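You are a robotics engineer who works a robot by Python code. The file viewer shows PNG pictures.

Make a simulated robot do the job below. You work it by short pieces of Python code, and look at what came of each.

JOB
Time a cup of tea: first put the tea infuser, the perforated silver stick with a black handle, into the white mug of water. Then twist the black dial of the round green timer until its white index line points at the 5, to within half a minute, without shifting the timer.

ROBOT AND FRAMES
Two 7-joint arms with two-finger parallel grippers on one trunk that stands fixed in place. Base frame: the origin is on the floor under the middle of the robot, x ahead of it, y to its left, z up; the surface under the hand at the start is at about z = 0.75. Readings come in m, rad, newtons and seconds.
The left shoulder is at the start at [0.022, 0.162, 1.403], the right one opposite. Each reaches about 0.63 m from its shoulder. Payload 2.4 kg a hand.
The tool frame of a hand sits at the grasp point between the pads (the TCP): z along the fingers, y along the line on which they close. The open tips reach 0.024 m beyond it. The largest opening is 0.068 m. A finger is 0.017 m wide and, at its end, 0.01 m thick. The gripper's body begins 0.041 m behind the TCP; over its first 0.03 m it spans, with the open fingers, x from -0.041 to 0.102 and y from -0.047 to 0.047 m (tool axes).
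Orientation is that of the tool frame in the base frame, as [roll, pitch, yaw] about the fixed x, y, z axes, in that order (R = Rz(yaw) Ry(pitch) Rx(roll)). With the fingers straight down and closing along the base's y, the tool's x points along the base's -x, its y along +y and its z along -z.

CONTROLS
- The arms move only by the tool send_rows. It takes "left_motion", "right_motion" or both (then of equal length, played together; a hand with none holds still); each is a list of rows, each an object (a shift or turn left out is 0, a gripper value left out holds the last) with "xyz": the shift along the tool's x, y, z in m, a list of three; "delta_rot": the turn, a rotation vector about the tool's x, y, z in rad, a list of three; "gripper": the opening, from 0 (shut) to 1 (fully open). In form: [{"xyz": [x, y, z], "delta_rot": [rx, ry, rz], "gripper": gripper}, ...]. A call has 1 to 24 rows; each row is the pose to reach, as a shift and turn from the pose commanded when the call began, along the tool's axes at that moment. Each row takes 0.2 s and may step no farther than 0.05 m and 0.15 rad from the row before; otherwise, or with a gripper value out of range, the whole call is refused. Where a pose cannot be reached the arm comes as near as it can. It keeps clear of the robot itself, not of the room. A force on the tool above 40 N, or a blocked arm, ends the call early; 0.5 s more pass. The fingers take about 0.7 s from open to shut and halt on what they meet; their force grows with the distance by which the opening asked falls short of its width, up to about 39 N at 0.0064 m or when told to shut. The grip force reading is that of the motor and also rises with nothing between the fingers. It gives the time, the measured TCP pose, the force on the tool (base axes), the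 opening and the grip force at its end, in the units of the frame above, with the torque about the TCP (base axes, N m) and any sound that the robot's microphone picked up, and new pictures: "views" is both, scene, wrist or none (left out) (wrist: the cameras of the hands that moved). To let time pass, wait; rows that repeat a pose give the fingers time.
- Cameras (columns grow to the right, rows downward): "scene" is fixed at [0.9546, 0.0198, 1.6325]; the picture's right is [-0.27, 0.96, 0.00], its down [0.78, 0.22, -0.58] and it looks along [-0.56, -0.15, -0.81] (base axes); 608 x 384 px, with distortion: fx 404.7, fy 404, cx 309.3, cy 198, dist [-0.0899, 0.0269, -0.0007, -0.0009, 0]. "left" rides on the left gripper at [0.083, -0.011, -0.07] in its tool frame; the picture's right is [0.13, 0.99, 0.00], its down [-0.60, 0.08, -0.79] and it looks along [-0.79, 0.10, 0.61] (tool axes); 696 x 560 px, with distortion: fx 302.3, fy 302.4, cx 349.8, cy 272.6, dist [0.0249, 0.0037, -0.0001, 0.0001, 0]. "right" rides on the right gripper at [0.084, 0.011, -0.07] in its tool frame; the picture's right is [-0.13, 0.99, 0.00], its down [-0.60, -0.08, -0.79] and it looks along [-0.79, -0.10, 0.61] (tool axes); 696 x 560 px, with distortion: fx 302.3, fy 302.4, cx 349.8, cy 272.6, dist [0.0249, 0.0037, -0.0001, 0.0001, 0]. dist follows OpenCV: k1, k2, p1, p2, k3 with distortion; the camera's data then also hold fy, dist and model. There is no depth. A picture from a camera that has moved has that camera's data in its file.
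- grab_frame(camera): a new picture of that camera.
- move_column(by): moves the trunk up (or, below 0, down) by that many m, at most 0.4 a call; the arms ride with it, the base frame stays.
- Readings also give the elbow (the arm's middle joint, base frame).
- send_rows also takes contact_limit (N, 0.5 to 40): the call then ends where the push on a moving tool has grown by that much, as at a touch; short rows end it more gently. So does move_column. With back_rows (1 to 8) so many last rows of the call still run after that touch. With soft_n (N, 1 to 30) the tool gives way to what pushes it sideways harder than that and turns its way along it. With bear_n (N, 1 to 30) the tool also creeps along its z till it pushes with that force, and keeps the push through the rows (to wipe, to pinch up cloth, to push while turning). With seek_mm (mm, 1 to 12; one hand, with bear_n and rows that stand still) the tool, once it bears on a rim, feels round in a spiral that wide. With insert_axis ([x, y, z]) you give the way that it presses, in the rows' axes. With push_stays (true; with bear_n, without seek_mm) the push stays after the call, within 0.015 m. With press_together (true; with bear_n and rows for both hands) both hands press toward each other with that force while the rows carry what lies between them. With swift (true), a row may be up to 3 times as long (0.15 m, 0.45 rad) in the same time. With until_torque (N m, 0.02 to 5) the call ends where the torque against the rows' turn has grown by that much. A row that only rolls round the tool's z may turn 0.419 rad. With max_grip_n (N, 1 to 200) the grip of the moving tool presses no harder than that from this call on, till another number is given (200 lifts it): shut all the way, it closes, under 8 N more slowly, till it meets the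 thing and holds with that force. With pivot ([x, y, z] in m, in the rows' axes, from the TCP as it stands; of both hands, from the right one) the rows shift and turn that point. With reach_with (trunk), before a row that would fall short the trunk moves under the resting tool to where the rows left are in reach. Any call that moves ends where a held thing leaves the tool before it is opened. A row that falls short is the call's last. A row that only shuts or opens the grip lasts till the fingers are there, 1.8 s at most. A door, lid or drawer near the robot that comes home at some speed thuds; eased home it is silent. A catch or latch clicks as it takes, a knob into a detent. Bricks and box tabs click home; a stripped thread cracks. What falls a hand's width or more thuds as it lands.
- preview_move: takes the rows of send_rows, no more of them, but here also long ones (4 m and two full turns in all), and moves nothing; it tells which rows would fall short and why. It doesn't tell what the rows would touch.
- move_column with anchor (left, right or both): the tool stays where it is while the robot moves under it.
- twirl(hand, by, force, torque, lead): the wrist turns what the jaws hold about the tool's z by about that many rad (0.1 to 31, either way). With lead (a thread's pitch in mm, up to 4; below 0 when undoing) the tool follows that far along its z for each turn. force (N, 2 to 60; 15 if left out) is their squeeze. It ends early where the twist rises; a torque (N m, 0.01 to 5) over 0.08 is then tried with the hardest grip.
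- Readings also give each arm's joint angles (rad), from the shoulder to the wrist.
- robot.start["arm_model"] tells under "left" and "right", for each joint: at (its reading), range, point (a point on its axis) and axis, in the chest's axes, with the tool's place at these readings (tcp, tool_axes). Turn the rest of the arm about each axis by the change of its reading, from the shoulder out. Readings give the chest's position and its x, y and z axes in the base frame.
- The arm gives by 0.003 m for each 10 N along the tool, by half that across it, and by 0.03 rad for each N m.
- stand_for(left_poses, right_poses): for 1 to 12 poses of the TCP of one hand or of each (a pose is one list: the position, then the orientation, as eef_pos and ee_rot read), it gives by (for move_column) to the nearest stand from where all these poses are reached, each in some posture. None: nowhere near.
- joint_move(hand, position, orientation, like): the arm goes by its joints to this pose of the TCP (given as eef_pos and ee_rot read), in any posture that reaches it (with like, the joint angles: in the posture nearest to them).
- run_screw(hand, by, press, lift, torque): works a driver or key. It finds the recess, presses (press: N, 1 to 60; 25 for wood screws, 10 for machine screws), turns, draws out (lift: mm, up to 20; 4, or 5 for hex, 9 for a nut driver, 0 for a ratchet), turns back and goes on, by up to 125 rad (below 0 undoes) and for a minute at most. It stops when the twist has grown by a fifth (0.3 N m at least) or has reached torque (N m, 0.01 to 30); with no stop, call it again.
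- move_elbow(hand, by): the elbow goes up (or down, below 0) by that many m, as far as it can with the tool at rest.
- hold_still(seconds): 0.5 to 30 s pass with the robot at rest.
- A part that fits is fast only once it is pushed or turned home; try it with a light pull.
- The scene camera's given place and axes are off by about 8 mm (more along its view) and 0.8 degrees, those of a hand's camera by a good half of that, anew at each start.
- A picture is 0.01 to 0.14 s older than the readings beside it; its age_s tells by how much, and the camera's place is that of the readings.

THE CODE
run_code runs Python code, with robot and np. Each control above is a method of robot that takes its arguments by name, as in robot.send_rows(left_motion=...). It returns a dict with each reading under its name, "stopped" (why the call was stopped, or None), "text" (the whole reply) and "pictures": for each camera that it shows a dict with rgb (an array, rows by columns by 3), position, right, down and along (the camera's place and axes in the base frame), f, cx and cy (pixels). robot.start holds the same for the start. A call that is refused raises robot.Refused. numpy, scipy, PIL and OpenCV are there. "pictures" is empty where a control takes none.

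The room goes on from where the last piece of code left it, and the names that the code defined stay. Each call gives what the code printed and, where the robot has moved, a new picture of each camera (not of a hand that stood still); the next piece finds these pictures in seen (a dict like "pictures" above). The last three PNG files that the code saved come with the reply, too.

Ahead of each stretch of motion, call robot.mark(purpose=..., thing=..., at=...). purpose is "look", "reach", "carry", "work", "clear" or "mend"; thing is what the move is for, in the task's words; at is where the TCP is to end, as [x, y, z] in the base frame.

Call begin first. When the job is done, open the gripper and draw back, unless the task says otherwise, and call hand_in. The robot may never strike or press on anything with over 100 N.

Request:
begin()

```text
The code runs in /workdir/runs/start0.
time: 0.0
left_eef_pos: [0.2248, 0.0325, 1.067]
left_ee_rot: [3.14, -0.002, 3.14]
left_wrist_force: [0.1, 0.4, 0.6]
left_ft_torque: [0.0, 0.0, 0.0]
left_finger_gap: 0.0681
left_finger_force: 0.1
left_joint angles: [0.03, 0.037, -0.602, 2.011, 0.045, -2.005, 0.62]
left_elbow: [0.0481, 0.1554, 1.1617]
right_eef_pos: [0.2809, -0.2114, 1.1039]
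right_ee_rot: [-3.141, -0.002, 3.141]
right_wrist_force: [0.2, -0.4, -0.8]
right_ft_torque: [0.0, 0.01, 0.0]
right_finger_gap: 0.068
right_finger_force: 0.0
right_joint angles: [0.426, 0.941, -0.705, 2.007, 0.972, -1.644, 0.761]
right_elbow: [0.1028, -0.3463, 1.2685]
trunk travel left (down, up): [-0.615, 0.234]
chest position: [0.0058, -0.0024, 1.4023]
chest axes: [[0.9999, 0.0, -0.0119], [0.0, 1.0, 0.0015], [0.0119, -0.0015, 0.9999]]
at 0 s; pictures: scene, right, left
```

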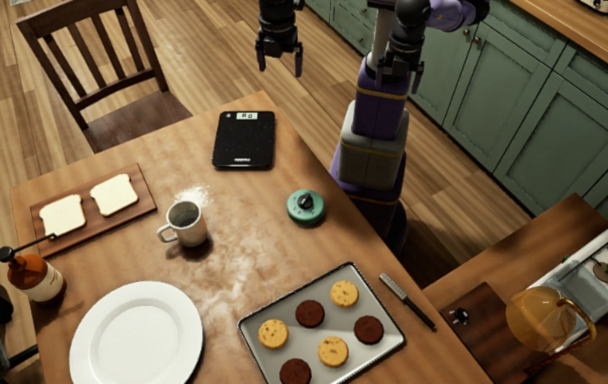

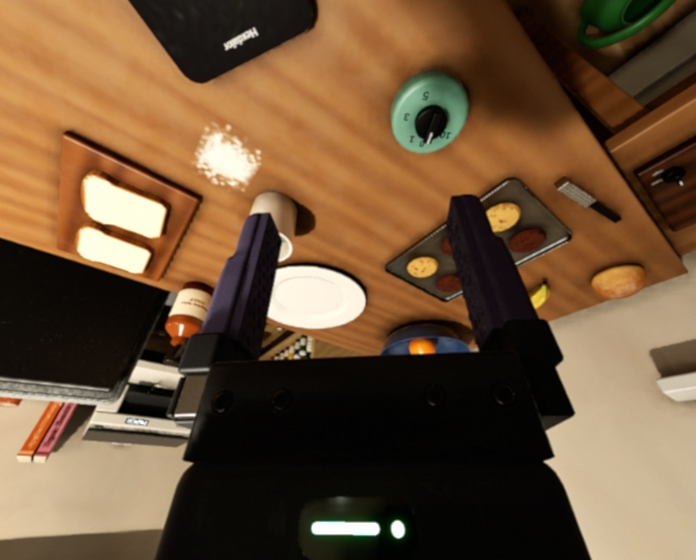

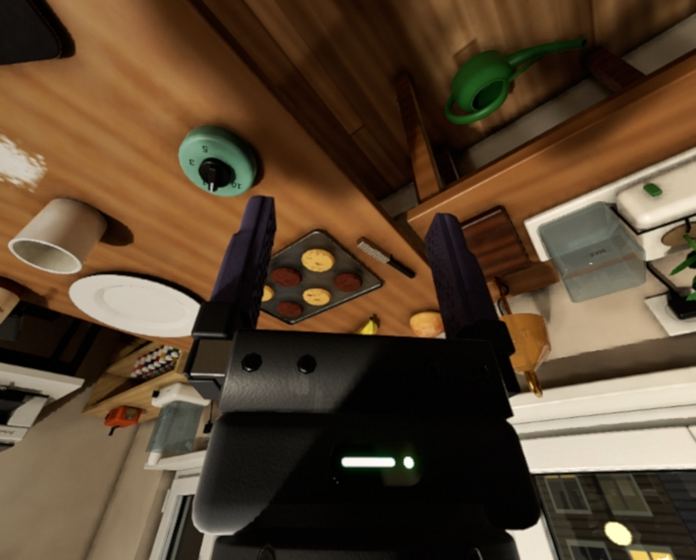

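```python
import cv2, json
from PIL import Image
S=robot.start
print(S.keys())
P0=S['pictures']
for k,v in P0.items():
    print(k,{a:b for a,b in v.items() if a!='rgb'})
print(S['arm_model'])
def crop(p,box,s,name):
    im=Image.fromarray(p['rgb'] if isinstance(p,dict) else p).crop(box)
    im=im.resize((im.width*s,im.height*s),Image.BICUBIC); im.save(name)
crop(P0['scene'],(360,250,460,350),8,'a.png')
crop(P0['right'],(540,160,640,240),8,'b.png')
crop(P0['left'],(340,220,440,300),8,'c.png')
```

```text
dict_keys(['stopped', 'text', 'time', 'left_eef_pos', 'left_ee_rot', 'left_wrist_force', 'left_ft_torque', 'left_finger_gap', 'left_finger_force', 'left_joint angles', 'left_elbow', 'right_eef_pos', 'right_ee_rot', 'right_wrist_force', 'right_ft_torque', 'right_finger_gap', 'right_finger_force', 'right_joint angles', 'right_elbow', 'trunk travel left (down, up)', 'chest position', 'chest axes', 'pictures', 'arm_model'])
scene {'position': array([0.9546, 0.0198, 1.6325]), 'right': array([-0.2656,  0.9641,  0.    ]), 'down': array([ 0.7847,  0.2162, -0.581 ]), 'along': array([-0.5601, -0.1543, -0.8139]), 'f': 404.7, 'cx': 309.3, 'cy': 198.0, 'fy': 404.0, 'dist': array([-0.0899,  0.0269, -0.0007, -0.0009,  0.    ]), 'model': 'radial', 'age_s': 0.06}
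right {'position': array([ 0.1978, -0.2011,  1.1734]), 'right': array([0.1294, 0.9916, 0.0011]), 'down': array([ 0.6038, -0.0797,  0.7932]), 'along': array([ 0.7866, -0.102 , -0.6089]), 'f': 302.3, 'cx': 349.8, 'cy': 272.6, 'fy': 302.4, 'dist': array([ 0.0249,  0.0037, -0.0001,  0.0001,  0.    ]), 'model': 'radial', 'age_s': 0.041}
left {'position': array([0.1417, 0.0217, 1.1358]), 'right': array([-0.1282,  0.9917,  0.0017]), 'down': array([0.6048, 0.0769, 0.7927]), 'along': array([ 0.7859,  0.1026, -0.6097]), 'f': 302.3, 'cx': 349.8, 'cy': 272.6, 'fy': 302.4, 'dist': array([ 0.0249,  0.0037, -0.0001,  0.0001,  0.    ]), 'model': 'radial', 'age_s': 0.045}
{'left': {'at': [0.02897, 0.03613, -0.60161, 2.01149, 0.04468, -2.00538, 0.62012], 'range': [[-1.15192, 2.96706], [-0.40143, 2.56563], [-2.56563, 2.56563], [0.03491, 2.51327], [-2.86234, 2.86234], [-2.00713, 2.00713], [-3.00197, 3.00197]], 'point': [[0.0161, 0.1032, 0.0001], [0.0161, 0.1643, 0.0001], [0.0183, 0.1668, -0.0716], [0.0453, 0.1578, -0.2387], [0.107, 0.1151, -0.2318], [0.2169, 0.036, -0.1669], [0.2177, 0.0359, -0.2219]], 'axis': [[0.0, -1.0, 0.0015], [0.9995, 0.0, 0.0318], [-0.0317, -0.0346, 0.9989], [-0.5647, -0.824, -0.0465], [-0.7323, 0.5263, -0.432], [-0.5811, -0.8138, -0.0063], [-0.0135, 0.0019, 0.9999]], 'slides': [False, False, False, False, False, False, False], 'tcp': [0.2192, 0.0357, -0.3329], 'tool_axes': [[-0.9999, 0.0, -0.0135], [0.0, 1.0, -0.0019], [0.0135, -0.0019, -0.9999]]}, 'right': {'at': [0.42621, 0.94143, -0.70529, 2.00783, 0.97285, -1.64358, 0.76027], 'range': [[-1.15192, 2.96706], [-0.40143, 2.56563], [-2.56563, 2.56563], [0.03491, 2.51327], [-2.86234, 2.86234], [-2.00713, 2.00713], [-3.00197, 3.00197]], 'point': [[0.0161, -0.099, 0.0004], [0.0161, -0.1602, 0.0005], [0.0336, -0.2182, -0.0378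], [0.0985, -0.3437, -0.1314], [0.1654, -0.3101, -0.1402], [0.2736, -0.2068, -0.1281], [0.2744, -0.207, -0.1831]], 'axis': [[0.0, -1.0, 0.0015], [-0.9094, -0.0006, -0.416], [0.2448, -0.8092, -0.5341], [0.3334, -0.447, 0.8301], [0.7213, 0.6879, 0.0808], [0.6895, -0.7242, 0.0113], [0.0137, -0.0026, -0.9999]], 'slides': [False, False, False, False, False, False, False], 'tcp': [0.2759, -0.2073, -0.294], 'tool_axes': [[-0.9999, -0.0006, -0.0137], [-0.0005, 1.0, -0.0026], [0.0137, -0.0026, -0.9999]]}}
at 0 s; pictures: a.png, b.png, c.png
```

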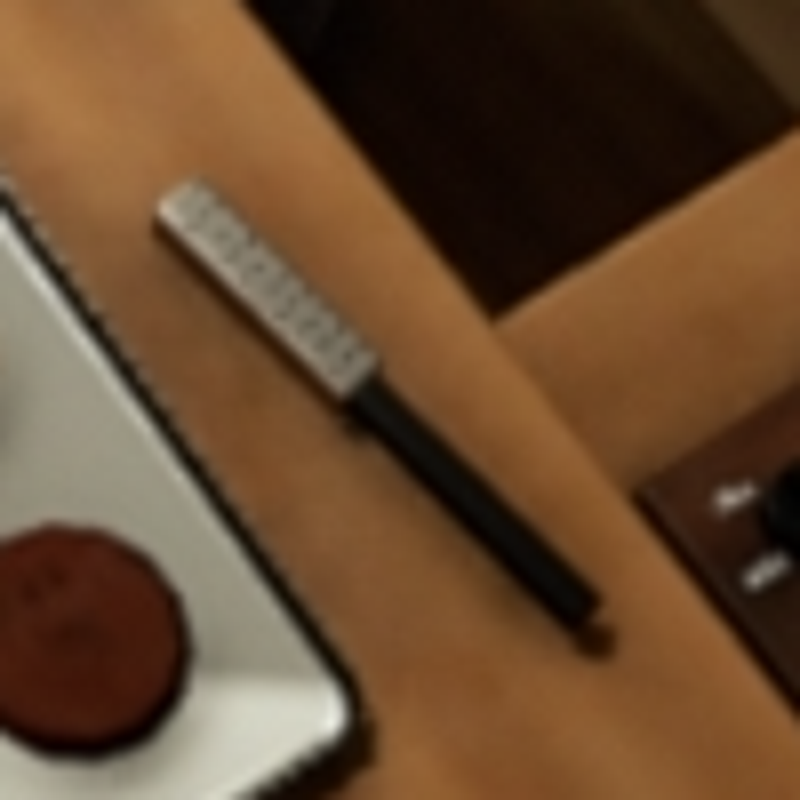

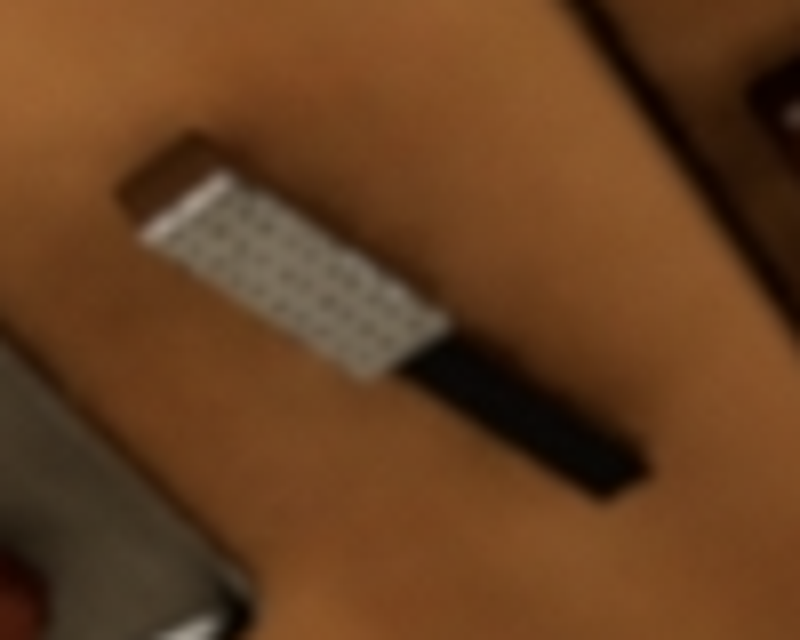

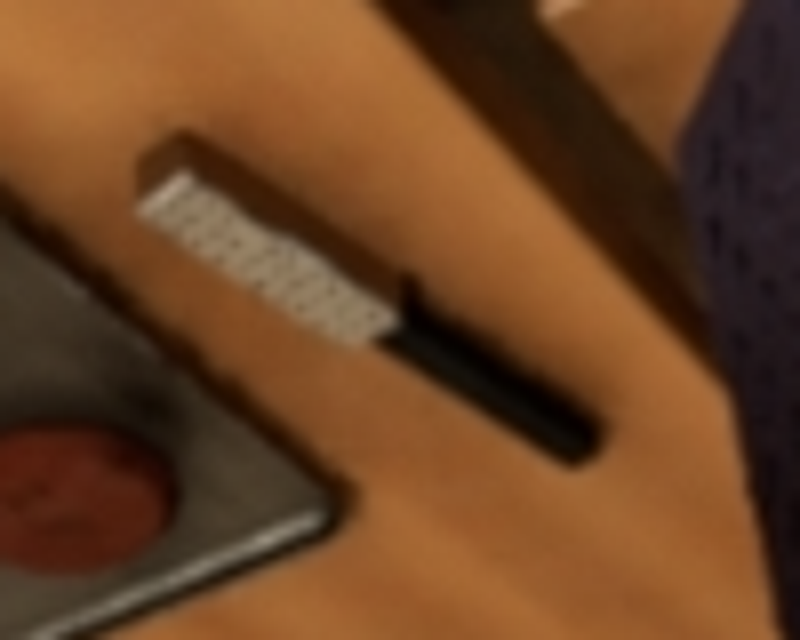

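```python
from scipy.spatial.transform import Rotation as Rot
from scipy.optimize import least_squares
def K(p): return np.array([[p['f'],0,p['cx']],[0,p['fy'],p['cy']],[0,0,1.]])
def Rc(p): return np.array([p['right'],p['down'],p['along']]).T
def ray(p,uv):
    n=cv2.undistortPoints(np.array([[uv]],float),K(p),np.array(p['dist']))[0,0]
    d=Rc(p)@np.array([n[0],n[1],1]); return np.array(p['position']),d/np.linalg.norm(d)
def onz(p,uv,z):
    o,d=ray(p,uv); return o+d*(z-o[2])/d[2]
def proj(p,X):
    X=np.atleast_2d(X).astype(float); c=(X-p['position'])@Rc(p)
    return cv2.projectPoints(c,np.zeros(3),np.zeros(3),K(p),np.array(p['dist']))[0][:,0]
def tri(obs):
    A=np.zeros((3,3));b=np.zeros(3)
    for p,uv in obs:
        o,d=ray(p,uv);M=np.eye(3)-np.outer(d,d);A+=M;b+=M@o
    X=np.linalg.solve(A,b)
    return X,[np.round(proj(p,X)[0]-uv,1) for p,uv in obs]
def cv(box,s,u,v): return (box[0]+(u+.5)/s-.5,box[1]+(v+.5)/s-.5)
np.set_printoptions(precision=4,suppress=True)
sb,rb,lb=(360,250),(540,160),(340,220)
pts={'tipA':((155,208),(140,238),(135,210)),'tipB':((195,177),(226,170),(183,170)),
'midA':((341,398),(368,383),(357,346)),'midB':((380,365),(452,325),(402,320)),
'endA':((572,630),(606,502),(573,467)),'endB':((600,603),(645,474),(598,448))}
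for k,(a,b,c) in pts.items():
    o=[(P0['scene'],cv(sb,8,*a)),(P0['right'],cv(rb,8,*b)),(P0['left'],cv(lb,8,*c))]
    print(k,*tri(o),tri(o[1:])[0])
crop(P0['scene'],(140,170,340,270),6,'a.png')
crop(P0['right'],(380,60,480,160),9,'b.png')
crop(P0['left'],(0,110,270,290),4,'c.png')
```

```text
tipA [0.5335 0.0782 0.777 ] [array([3.5, 0.3]), array([-1.6, -2.9]), array([-3.7,  2.3])] [0.5433 0.087  0.7668]
tipB [0.5201 0.0875 0.7763] [array([3.4, 0.2]), array([-2.1, -2.8]), array([-3.3,  2.3])] [0.5272 0.0953 0.7687]
midA [0.5766 0.138  0.7764] [array([3.4, 0.2]), array([-1.4, -3.8]), array([-3.3,  2.9])] [0.5886 0.1486 0.7654]
midB [0.5639 0.1467 0.7768] [array([ 3.2, -0. ]), array([-1.9, -3.2]), array([-2.9,  2.5])] [0.5724 0.1556 0.7689]
endA [0.6241 0.2075 0.7712] [array([ 2.7, -0.1]), array([-1.9, -3.8]), array([-2. ,  2.9])] [0.6328 0.2162 0.7642]
endB [0.6157 0.2122 0.7714] [array([1.8, 0.1]), array([-0.8, -4.1]), array([-1.7,  3.2])] [0.6263 0.2211 0.7626]
at 0 s; pictures: a.png, b.png, c.png
```

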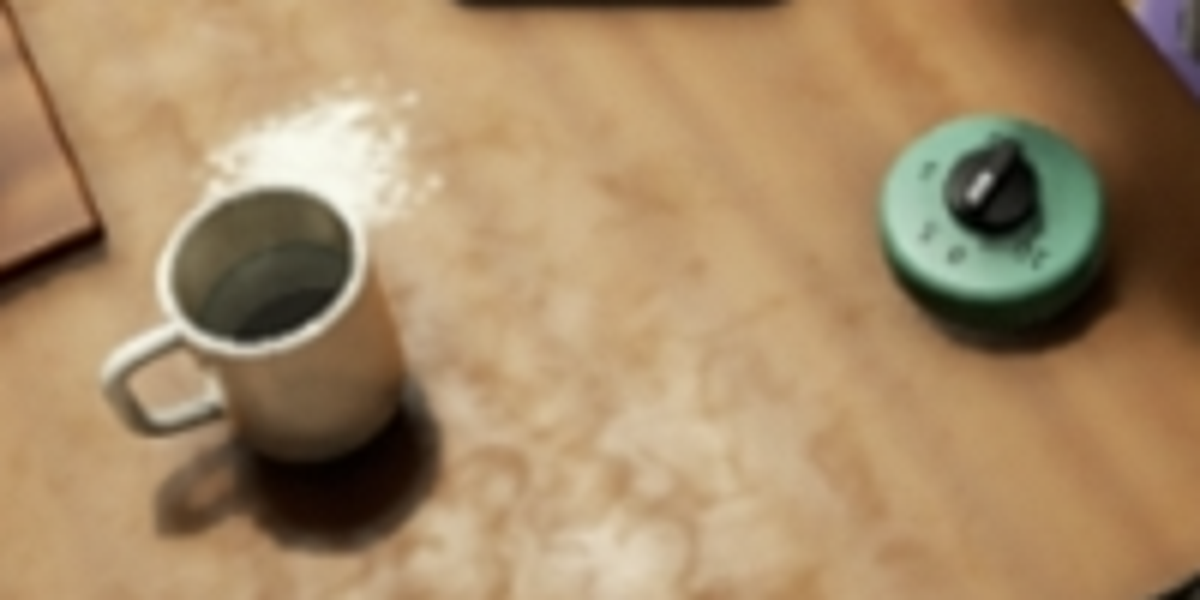

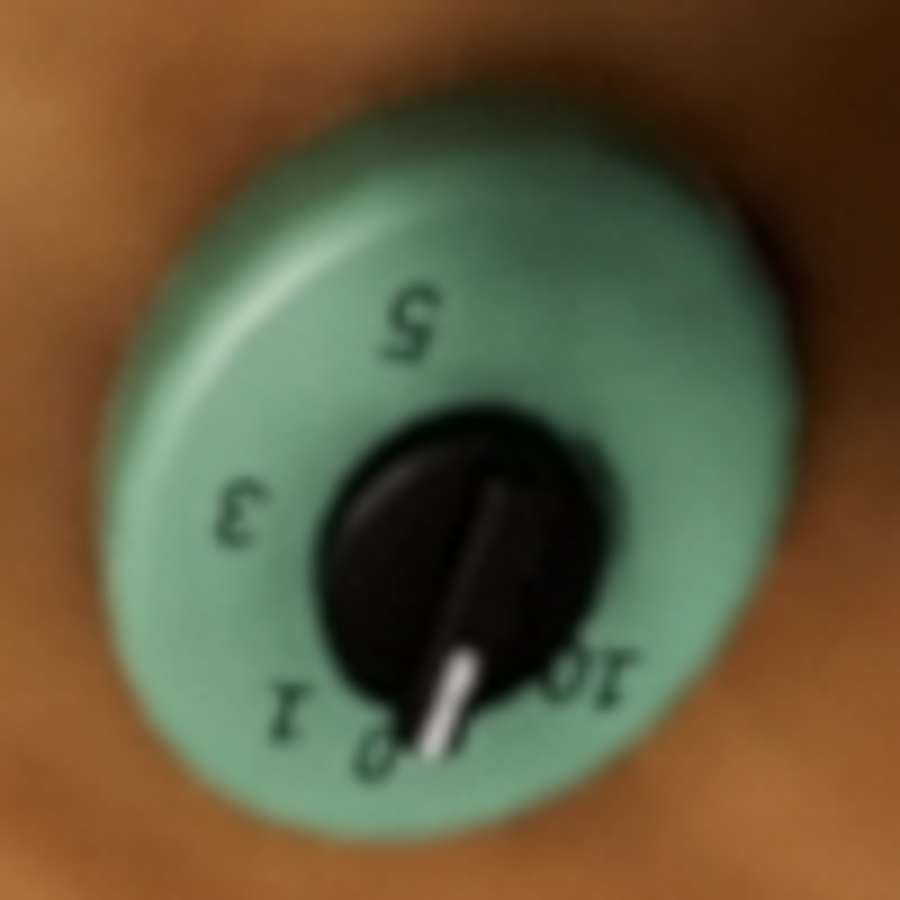

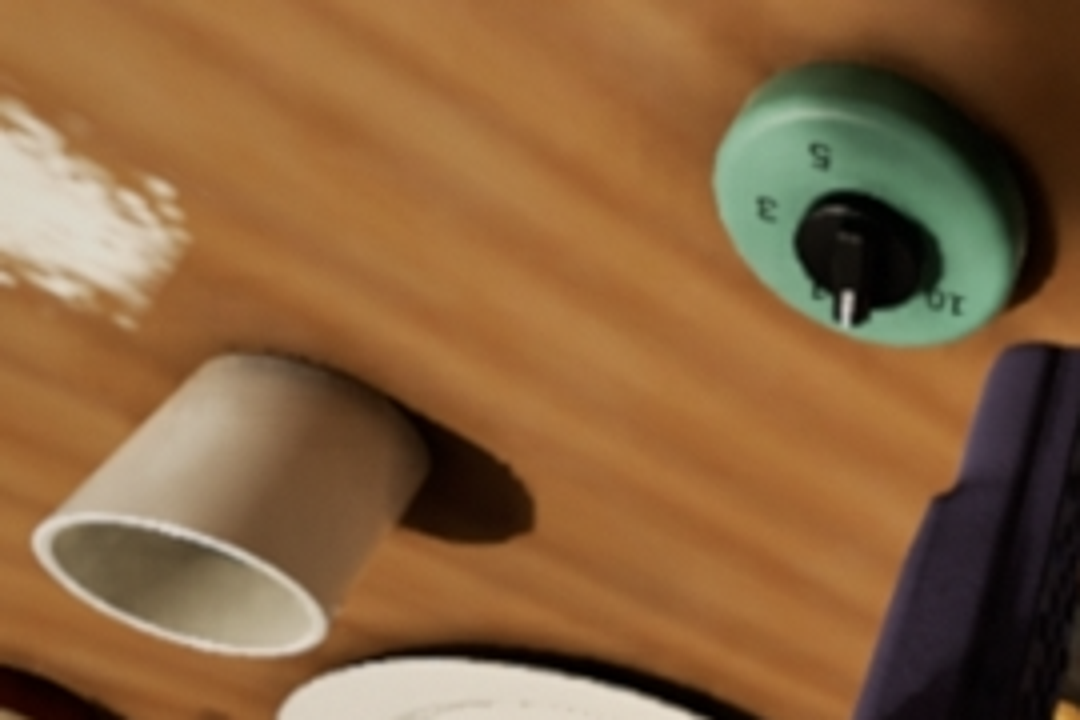

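```python
def grab(cam,n=6):
    ps=[robot.grab_frame(camera=cam)['pictures'][cam] for _ in range(n)]
    p=dict(ps[-1]); p['rgb']=np.mean([q['rgb'].astype(float) for q in ps],0).round().astype(np.uint8); return p
A={c:grab(c) for c in ['scene','left','right']}
crop(A['scene'],(0,0,608,384),3,'a.png')
crop(A['right'],(40,0,696,340),3,'b.png')
crop(A['left'],(0,0,500,350),4,'c.png')
```

```text
at 0 s; pictures: a.png, b.png, c.png
```

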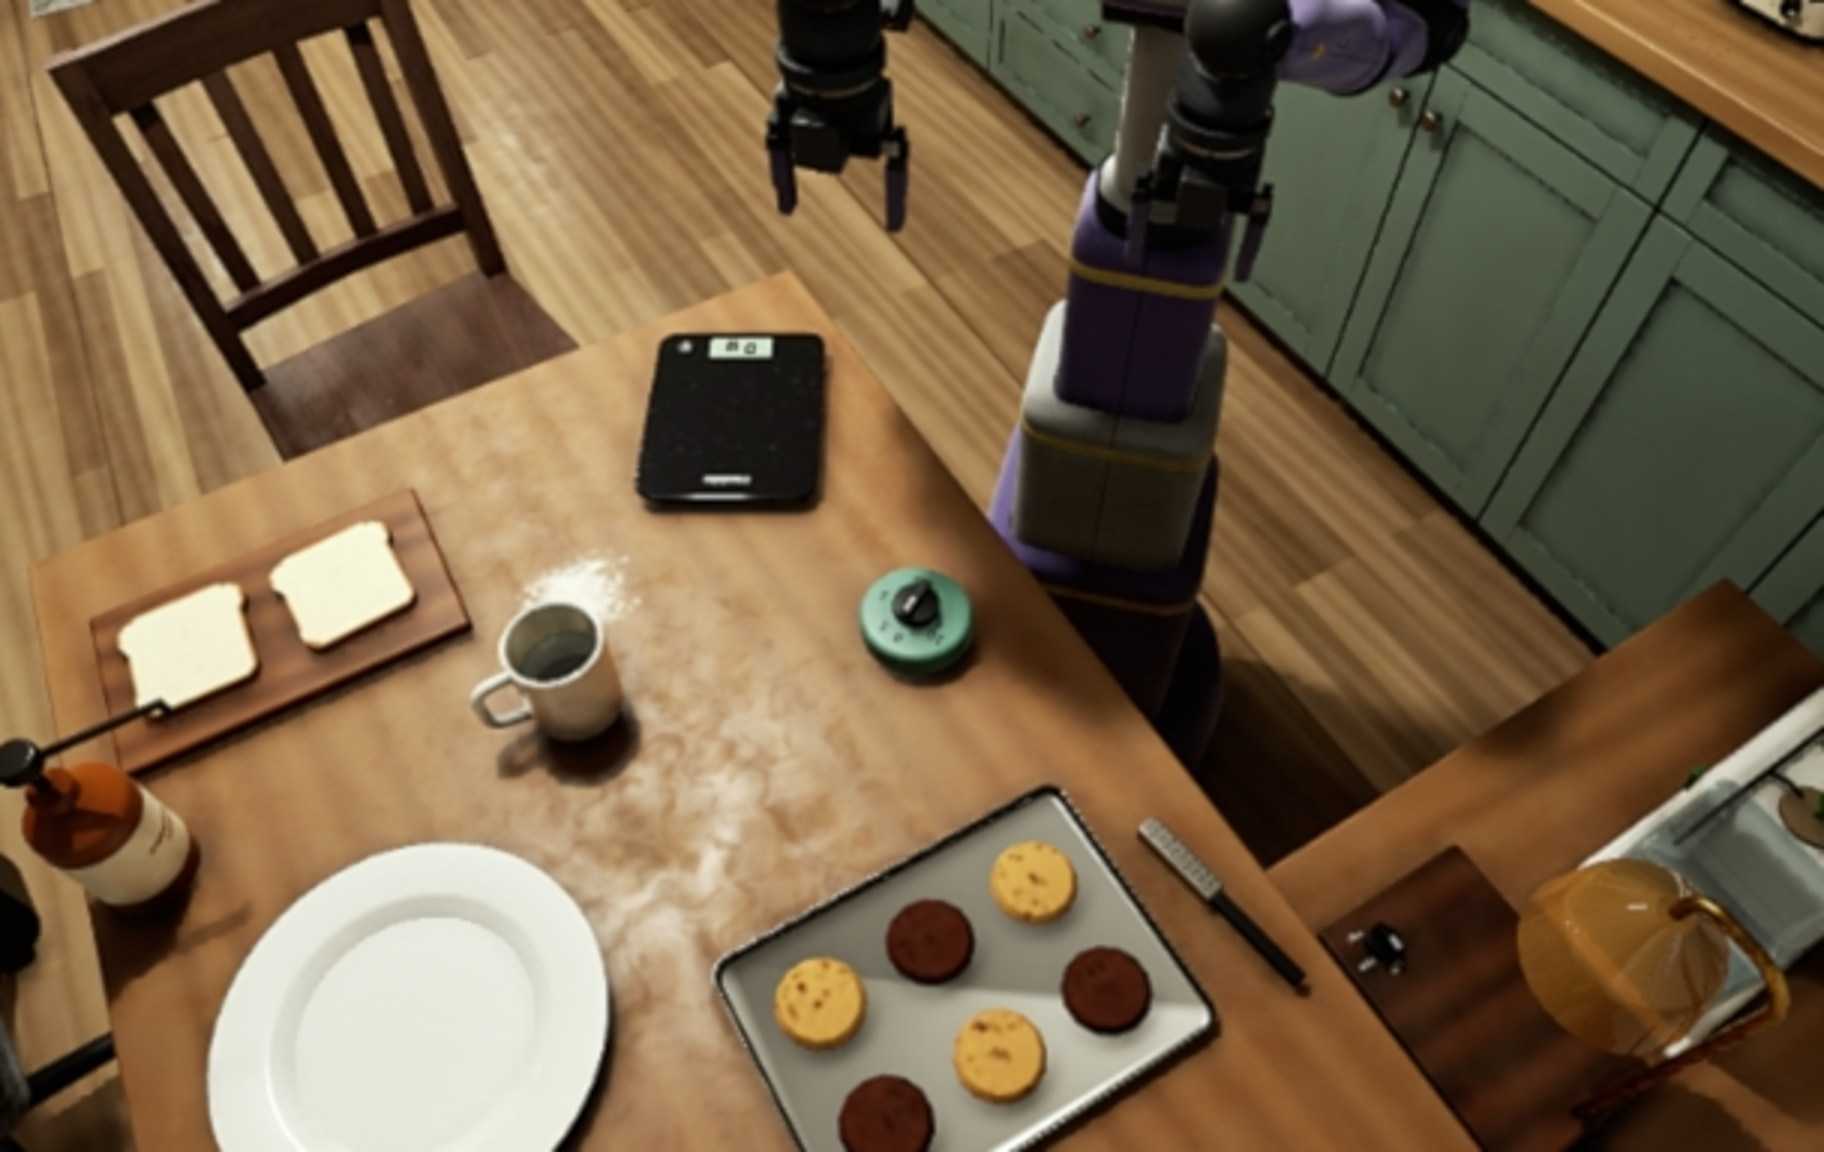

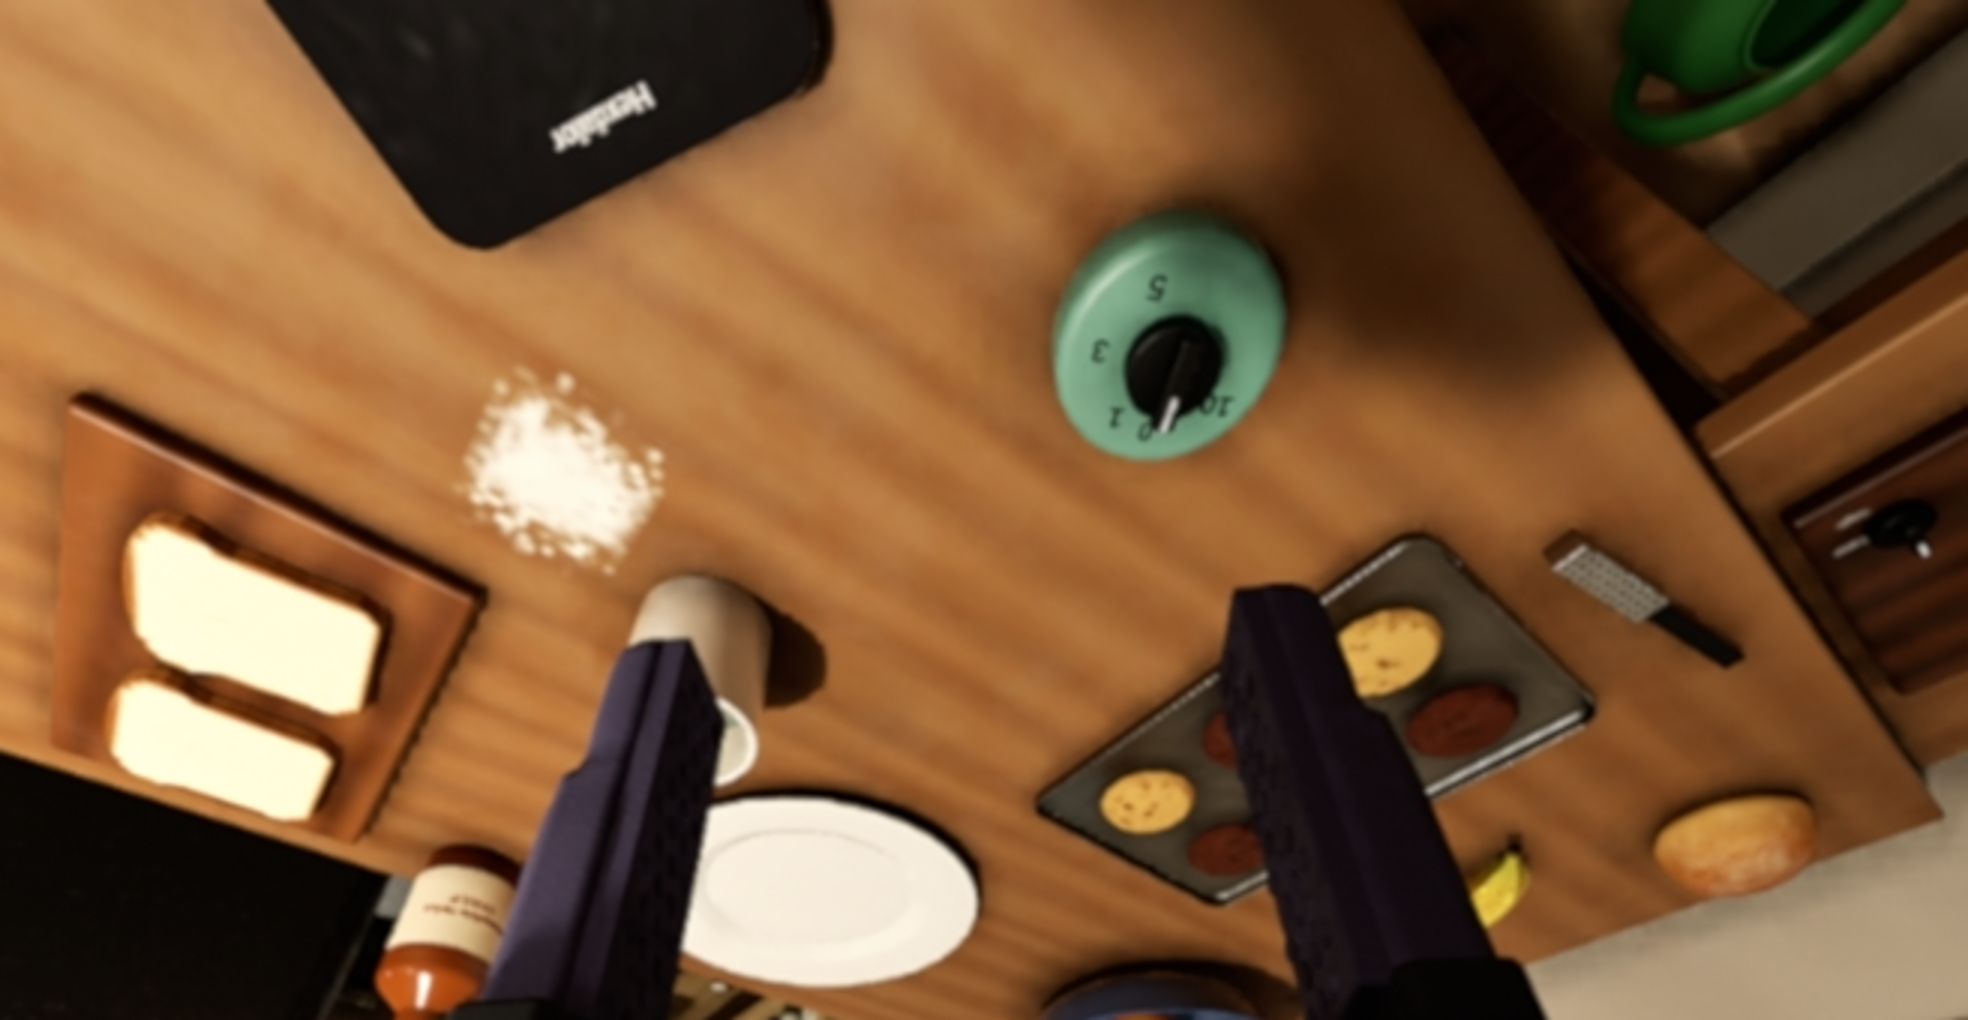

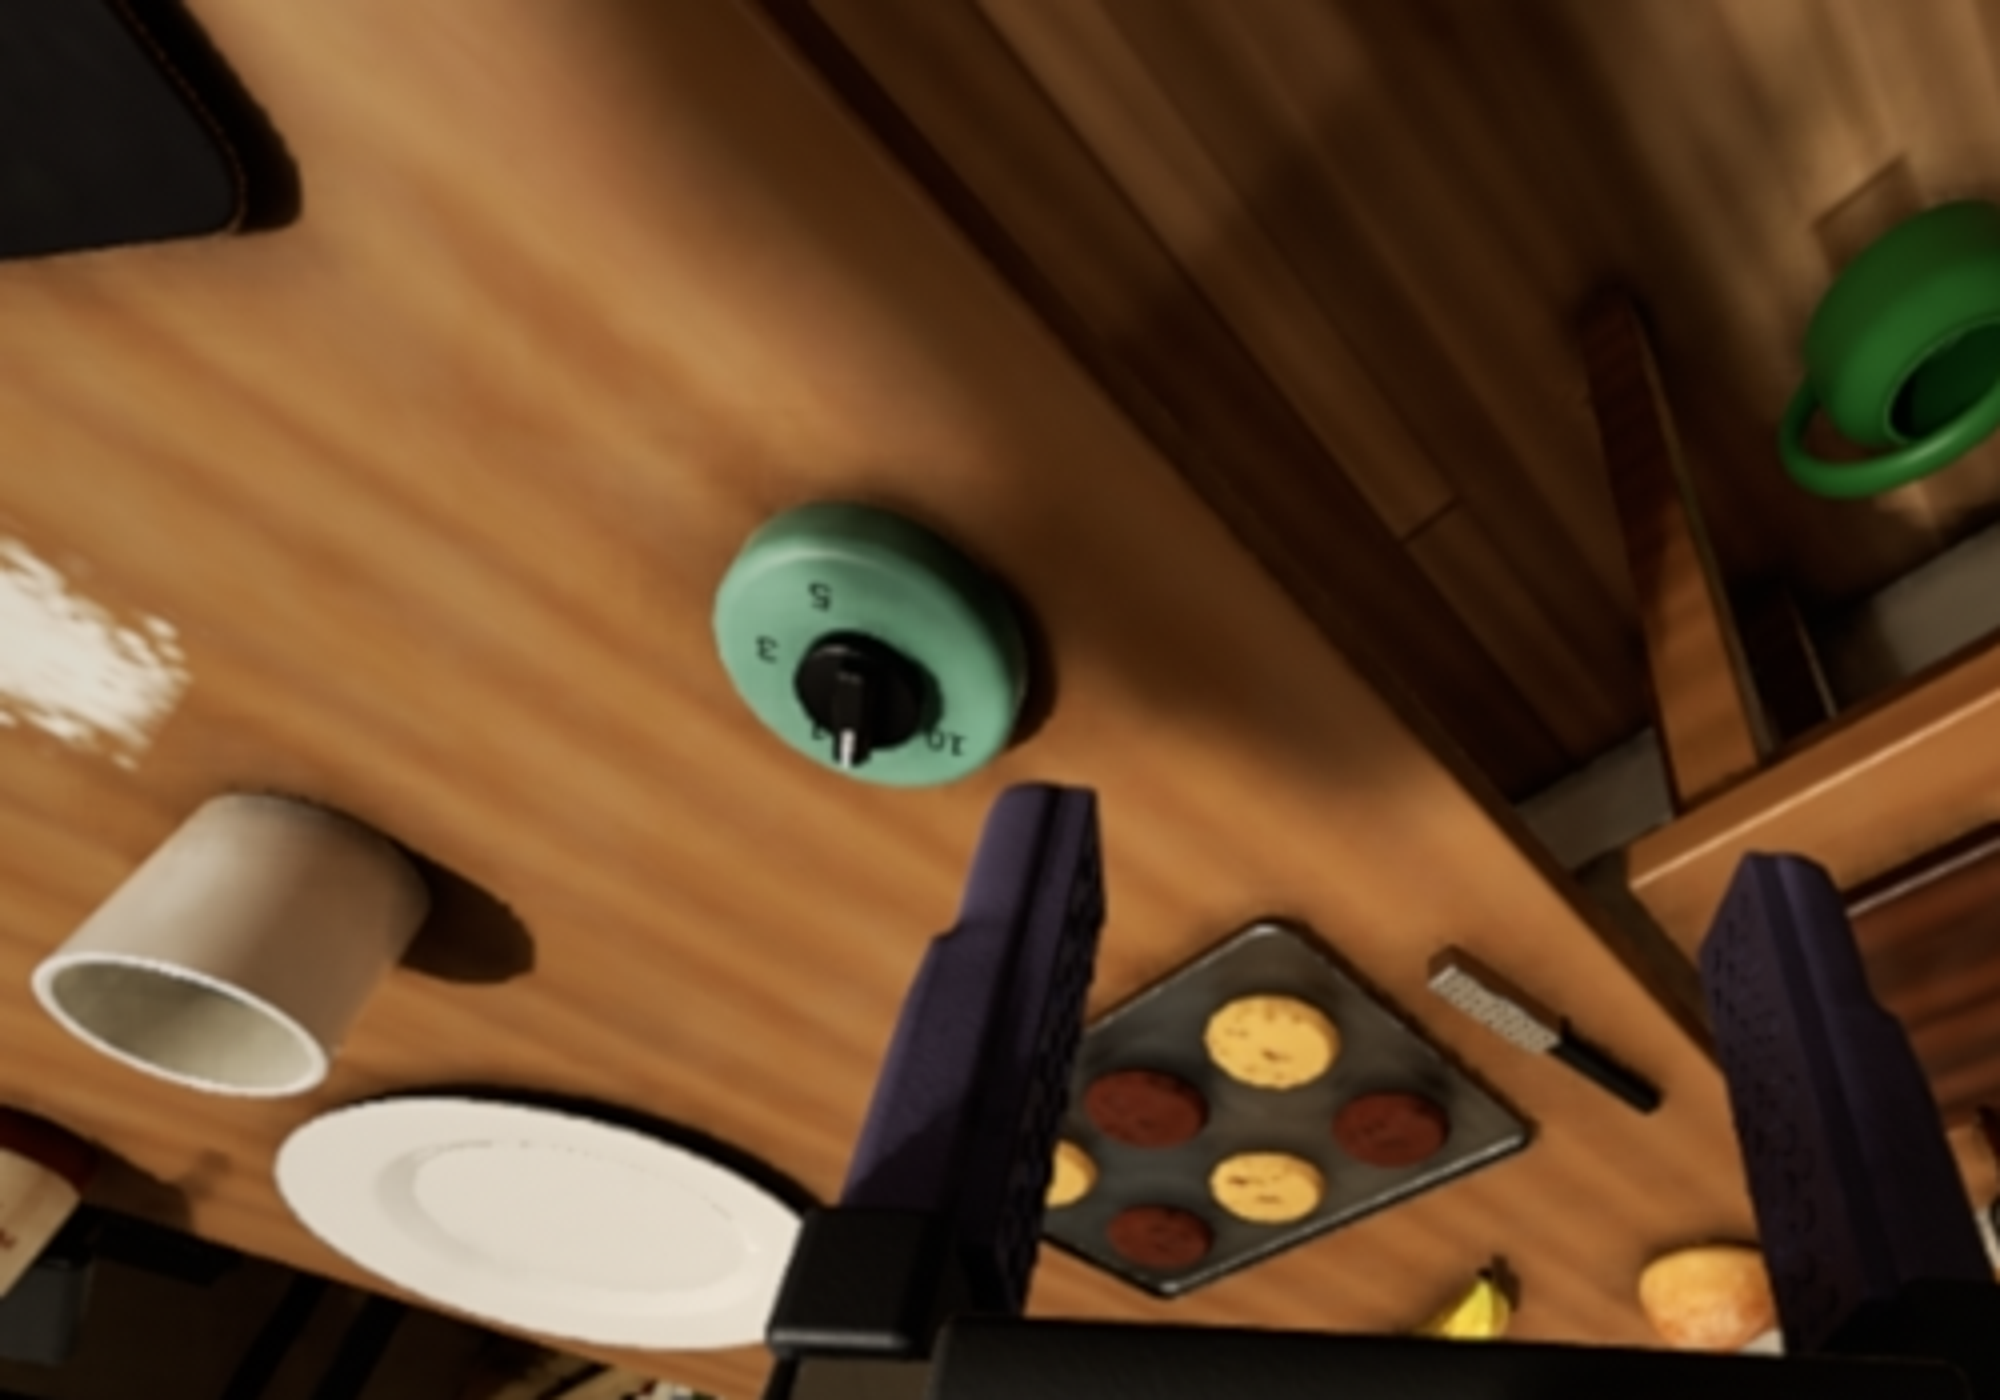

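```python
def Rof(r): return Rot.from_euler('xyz',r).as_matrix()
def corr(p,e):
    q=dict(p); R=Rc(p); R2=R@Rot.from_rotvec(e[3:]).as_matrix()
    q['position']=np.array(p['position'])+R@e[:3]; q['right'],q['down'],q['along']=R2.T; return q
V={'s0':('scene',A['scene']),'r0':('right',A['right']),'l0':('left',A['left'])}
s3=lambda u,v:cv((0,0),3,u,v); r3=lambda u,v:cv((40,0),3,u,v); l4=lambda u,v:cv((0,0),4,u,v)
OBS={}
for k,(a,b,c) in pts.items(): OBS[k]={'s0':cv(sb,8,*a),'r0':cv(rb,8,*b),'l0':cv(lb,8,*c)}
s6=lambda u,v:cv((140,170),6,u,v); r9=lambda u,v:cv((380,60),9,u,v)
OBS['n3']={'s0':s6(930,170),'r0':r9(240,513),'l0':l4(766,649)}
OBS['n5']={'r0':r9(413,324),'l0':l4(820,597)}
OBS['n1']={'s0':s6(927,234),'r0':r9(290,712)}
OBS['n0']={'s0':s6(957,256),'r0':r9(378,755)}
OBS['n10']={'s0':s6(1030,254),'r0':r9(588,677),'l0':l4(944,742)}
OBS['idx']={'s0':s6(981,184),'r0':r9(448,703),'l0':l4(847,749)}
OBS['ck1']={'s0':s3(1037,879),'r0':r3(1386,663),'l0':l4(1274,1055)}
OBS['ck2']={'s0':s3(999,1054),'l0':l4(1270,1199)}
OBS['ck2b']={'s0':s3(983,1026),'l0':l4(1238,1182)}
OBS['ck3']={'s0':s3(820,1001),'r0':r3(1147,804)}
OBS['logo']={'s0':s3(727,480),'r0':r3(602,118)}
OBS['bd1']={'s0':s3(413,489),'r0':r3(72,402)}
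OBS['bd2']={'s0':s3(470,623),'r0':r3(478,600)}
OBS['bd3']={'s0':s3(90,620),'r0':r3(52,745)}
OBS['sb']={'s0':s3(1320,934),'r0':r3(1785,517)}
# known points: fingertips
KN=[]
for h,v,uvs,suv in [('left','l0',[l4(1094,790),l4(1748,854)],[s3(1133,264),s3(1242,281)]),('right','r0',[r3(690,641),r3(1236,591)],[s3(786,212),s3(894,230)])]:
    p=np.array(S[h+'_eef_pos']);R=Rof(S[h+'_ee_rot'])
    for sg,uv,su in zip((-1,1),uvs,suv):
        print(h,proj(V[v][1],p+R@[0.006,sg*0.034,0.024]),uv, proj(A['scene'],p+R@[-0.004,sg*0.038,0.024]),su)
        KN.append(('s0',p+R@[-0.004,sg*0.038,0.024],su,1.0))
CAMS=['scene','left','right']
def BA(extra=None,verbose=True):
    names=[k for k in OBS if len(OBS[k])>1]
    X0=np.array([tri([(V[v][1],uv) for v,uv in OBS[k].items()])[0] for k in names])
    def res(x):
        E={c:x[6*i:6*i+6] for i,c in enumerate(CAMS)}; X=dict(zip(names,x[18:].reshape(-1,3)))
        C={v:corr(p,E[c]) for v,(c,p) in V.items()}
        r=[E['scene']/[.005,.005,.01,.009,.009,.009],E['left']/[.003,.003,.004,.005,.005,.005],E['right']/[.003,.003,.004,.005,.005,.005]]
        for v in C:
            ks=[k for k in names if v in OBS[k]]
            if ks: r.append(((proj(C[v],[X[k] for k in ks])-[OBS[k][v] for k in ks])/0.5).ravel())
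        for v,P,uv,s in KN: r.append((proj(C[v],P)[0]-uv)/s)
        if extra: r.append(np.array(extra(X,C)))
        return np.concatenate(r)
    sol=least_squares(res,np.r_[np.zeros(18),X0.ravel()],loss='soft_l1',f_scale=2,x_scale=0.003)
    x=sol.x; sd=np.sqrt(np.diag(np.linalg.inv(sol.jac.T@sol.jac)))
    E={c:x[6*i:6*i+6] for i,c in enumerate(CAMS)}; X=dict(zip(names,x[18:].reshape(-1,3)))
    C={v:corr(p,E[c]) for v,(c,p) in V.items()}
    if verbose:
        print(E,sol.cost)
        for i,k in enumerate(names): print(k,X[k],sd[18+3*i:21+3*i],{v:np.round(proj(C[v],X[k])[0]-uv,1).tolist() for v,uv in OBS[k].items()})
    return E,X,C
ex=lambda X,C:[(X['bd1'][2]-X['bd2'][2])/.001,(X['bd1'][2]-X['bd3'][2])/.001,(X['ck1'][2]-X['ck3'][2])/.001,(X['ck1'][2]-X['ck2'][2])/.001]+[(X['n3'][2]-X[k][2])/.0003 for k in('n5','n1','n0','n10')]
E,X,C=BA(ex)
```

```text
left [[262.571  196.3925]] (273.125, 197.125) [[385.1351  93.4037]] (377.3333333333333, 87.66666666666667)
left [[435.5682 214.2248]] (436.625, 213.125) [[419.2688  99.7631]] (413.6666666666667, 93.33333333333333)
right [[265.1433 212.7084]] (269.66666666666663, 213.33333333333334) [[271.433   76.4733]] (261.6666666666667, 70.33333333333333)
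right [[437.7318 194.7584]] (451.6666666666667, 196.66666666666666) [[305.3192  82.3894]] (297.6666666666667, 76.33333333333333)
{'scene': array([ 0.0034,  0.0016,  0.0127, -0.0084,  0.0128,  0.0134]), 'left': array([-0.0024,  0.0017, -0.0109, -0.0031, -0.001 ,  0.0052]), 'right': array([-0.0006, -0.0005,  0.0017,  0.0009,  0.0011, -0.0139])} 28.267817873044155
tipA [0.5389 0.0829 0.7696] [0.0029 0.0023 0.0037] {'s0': [-0.1, 0.1], 'r0': [0.1, -0.1], 'l0': [-0.1, 0.1]}
tipB [0.5254 0.0927 0.7685] [0.0028 0.0023 0.0037] {'s0': [-0.0, -0.1], 'r0': [-0.2, 0.0], 'l0': [0.3, 0.0]}
midA [0.5824 0.1434 0.7694] [0.0031 0.0027 0.0038] {'s0': [0.5, 0.1], 'r0': [-0.0, -0.4], 'l0': [-0.5, 0.4]}
midB [0.5697 0.1527 0.7694] [0.0031 0.0027 0.0038] {'s0': [0.5, -0.2], 'r0': [-0.2, 0.1], 'l0': [-0.0, -0.1]}
endA [0.63   0.2137 0.7646] [0.0035 0.0031 0.004 ] {'s0': [0.7, -0.3], 'r0': [-0.6, -0.0], 'l0': [0.1, 0.1]}
endB [0.6221 0.2182 0.7643] [0.0034 0.0031 0.004 ] {'s0': [-0.4, 0.1], 'r0': [0.1, -0.2], 'l0': [0.2, 0.3]}
n3 [ 0.3884 -0.1575  0.7843] [0.0023 0.0018 0.0034] {'s0': [0.1, 0.2], 'r0': [-0.1, -0.1], 'l0': [0.0, 0.0]}
n5 [ 0.367  -0.1355  0.7843] [0.0022 0.0017 0.0034] {'r0': [0.1, 0.1], 'l0': [-0.0, -0.1]}
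n1 [ 0.4184 -0.1494  0.7843] [0.0024 0.0018 0.0034] {'s0': [0.5, -0.2], 'r0': [-0.2, 0.1]}
n0 [ 0.4265 -0.1358  0.7843] [0.0024 0.0018 0.0034] {'s0': [-0.1, -0.0], 'r0': [0.1, 0.0]}
n10 [ 0.4182 -0.1066  0.7843] [0.0023 0.0017 0.0034] {'s0': [0.1, 0.0], 'r0': [-0.0, 0.0], 'l0': [0.0, -0.0]}
idx [ 0.4061 -0.1306  0.8083] [0.0023 0.0017 0.0033] {'s0': [-0.0, 0.3], 'r0': [0.3, 0.0], 'l0': [-0.3, -0.1]}
ck1 [0.5982 0.0163 0.7687] [0.0031 0.0022 0.0038] {'s0': [-0.4, 0.2], 'r0': [0.0, -0.1], 'l0': [0.2, -0.2]}
ck2 [0.7292 0.0182 0.7691] [0.0038 0.0025 0.0039] {'s0': [0.3, 0.2], 'l0': [-0.4, -0.3]}
ck2b [0.7132 0.0016 0.7699] [0.0037 0.0024 0.0041] {'s0': [-0.4, -0.1], 'l0': [0.5, 0.0]}
ck3 [ 0.723  -0.1126  0.7672] [0.0039 0.0024 0.0039] {'s0': [-0.0, -0.4], 'r0': [0.2, 0.8]}
logo [ 0.2925 -0.335   0.7734] [0.0024 0.0029 0.0041] {'s0': [-0.1, -0.0], 'r0': [0.1, -0.0]}
bd1 [ 0.3702 -0.6179  0.7682] [0.003 0.005 0.004] {'s0': [0.0, -0.2], 'r0': [0.0, 0.1]}
bd2 [ 0.4944 -0.4951  0.7682] [0.0031 0.004  0.004 ] {'s0': [0.3, 0.2], 'r0': [-0.2, 0.1]}
bd3 [ 0.5778 -0.8294  0.7685] [0.0041 0.007  0.0042] {'s0': [-0.1, -0.0], 'r0': [0.1, -0.2]}
sb [0.5674 0.2365 0.7115] [0.0033 0.0034 0.0045] {'s0': [-1.5, 0.4], 'r0': [0.5, -0.0]}
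at 0 s; pictures: none, as the robot has not moved
```

```python
from scipy.ndimage import map_coordinates
from scipy.optimize import minimize
th=np.linspace(0,2*np.pi,120,endpoint=False)
def circ(c,r): return np.c_[c[0]+r*np.cos(th),c[1]+r*np.sin(th),np.full(len(th),c[2])]
def samp(p,P,ch=2):
    uv=proj(p,P); return map_coordinates(p['rgb'][...,ch].astype(float),[uv[:,1],uv[:,0]],order=3)
m0=tri([(C['s0'],s6(262,265)),(C['l0'],l4(181,1024))]);print(m0)
f=lambda x:-sum(samp(C[v],circ(x[:3],x[3])).mean() for v in('s0','l0'))
x0=np.r_[m0[0],.036]
sol=minimize(f,x0,method='Nelder-Mead',options=dict(initial_simplex=np.vstack([x0,x0+np.eye(4)*.002]),xatol=1e-5));print(sol.x,sol.fun)
mug=sol.x
def overlay(p,box,s,Ps,name):
    im=np.array(Image.fromarray(p['rgb']).crop(box).resize(((box[2]-box[0])*s,(box[3]-box[1])*s),Image.BICUBIC))
    for P in Ps:
        for u,v in proj(p,P): cv2.circle(im,(int(round((u-box[0]+.5)*s-.5)),int(round((v-box[1]+.5)*s-.5))),1,(255,0,0),-1)
    Image.fromarray(im).save(name)
N=np.array([X[k] for k in('n0','n1','n3','n5','n10')])
tc=least_squares(lambda x:np.hypot(*(N[:,:2]-x[:2]).T)-x[2],[.39,-.13,.03]).x;print(tc,np.degrees(np.arctan2(*(N[:,:2]-tc[:2]).T[::-1])))
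Ps=[circ(mug[:3],mug[3]),circ([*mug[:2],.755],mug[3]),circ([*tc[:2],.7843],.018),circ([*tc[:2],.755],.046)]
overlay(C['s0'],(140,170,340,270),6,Ps,'a.png');overlay(C['l0'],(0,110,270,290),4,Ps,'b.png');overlay(C['r0'],(220,60,490,280),4,Ps,'c.png')
d=(X['endA']+X['endB']-X['tipA']-X['tipB'])/2;print(d,np.linalg.norm(d),np.degrees(np.arctan2(d[1],d[0])))
for n,uv in dict(tray1=(1052,786),tray2=(1215,1025),tray3=(714,972),edge1=(788,270),edge2=(1480,1150),bottle=(150,870),plate=(410,1040)).items(): print(n,onz(C['s0'],s3(*uv),.76))
print('jug',tri([(C['s0'],s3(1620,960)),(C['l0'],(525,340))]))
```

```text
(array([ 0.5347, -0.3812,  0.8444]), [array([-0.1, -0.1]), array([ 0.3, -0.1])])
[ 0.535  -0.3801  0.8461  0.0379] -380.74999194180015
[ 0.3967 -0.1282  0.0305] [ -14.3985  -44.4384 -105.8886 -166.1208   45.1925]
[ 0.0939  0.1281 -0.0046] 0.15891338087410742 53.74945429146967
tray1 [0.5153 0.0128 0.76  ]
tray2 [0.6706 0.161  0.76  ]
tray3 [ 0.7214 -0.1931  0.76  ]
edge1 [-0.0143 -0.3786  0.76  ]
edge2 [0.7136 0.3484 0.76  ]
bottle [ 0.7636 -0.6425  0.76  ]
plate [ 0.8243 -0.384   0.76  ]
jug (array([0.6114, 0.3925, 0.899 ]), [array([ 5.8, -2. ]), array([-6.7, -2.4])])
at 0 s; pictures: a.png, b.png, c.png
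```

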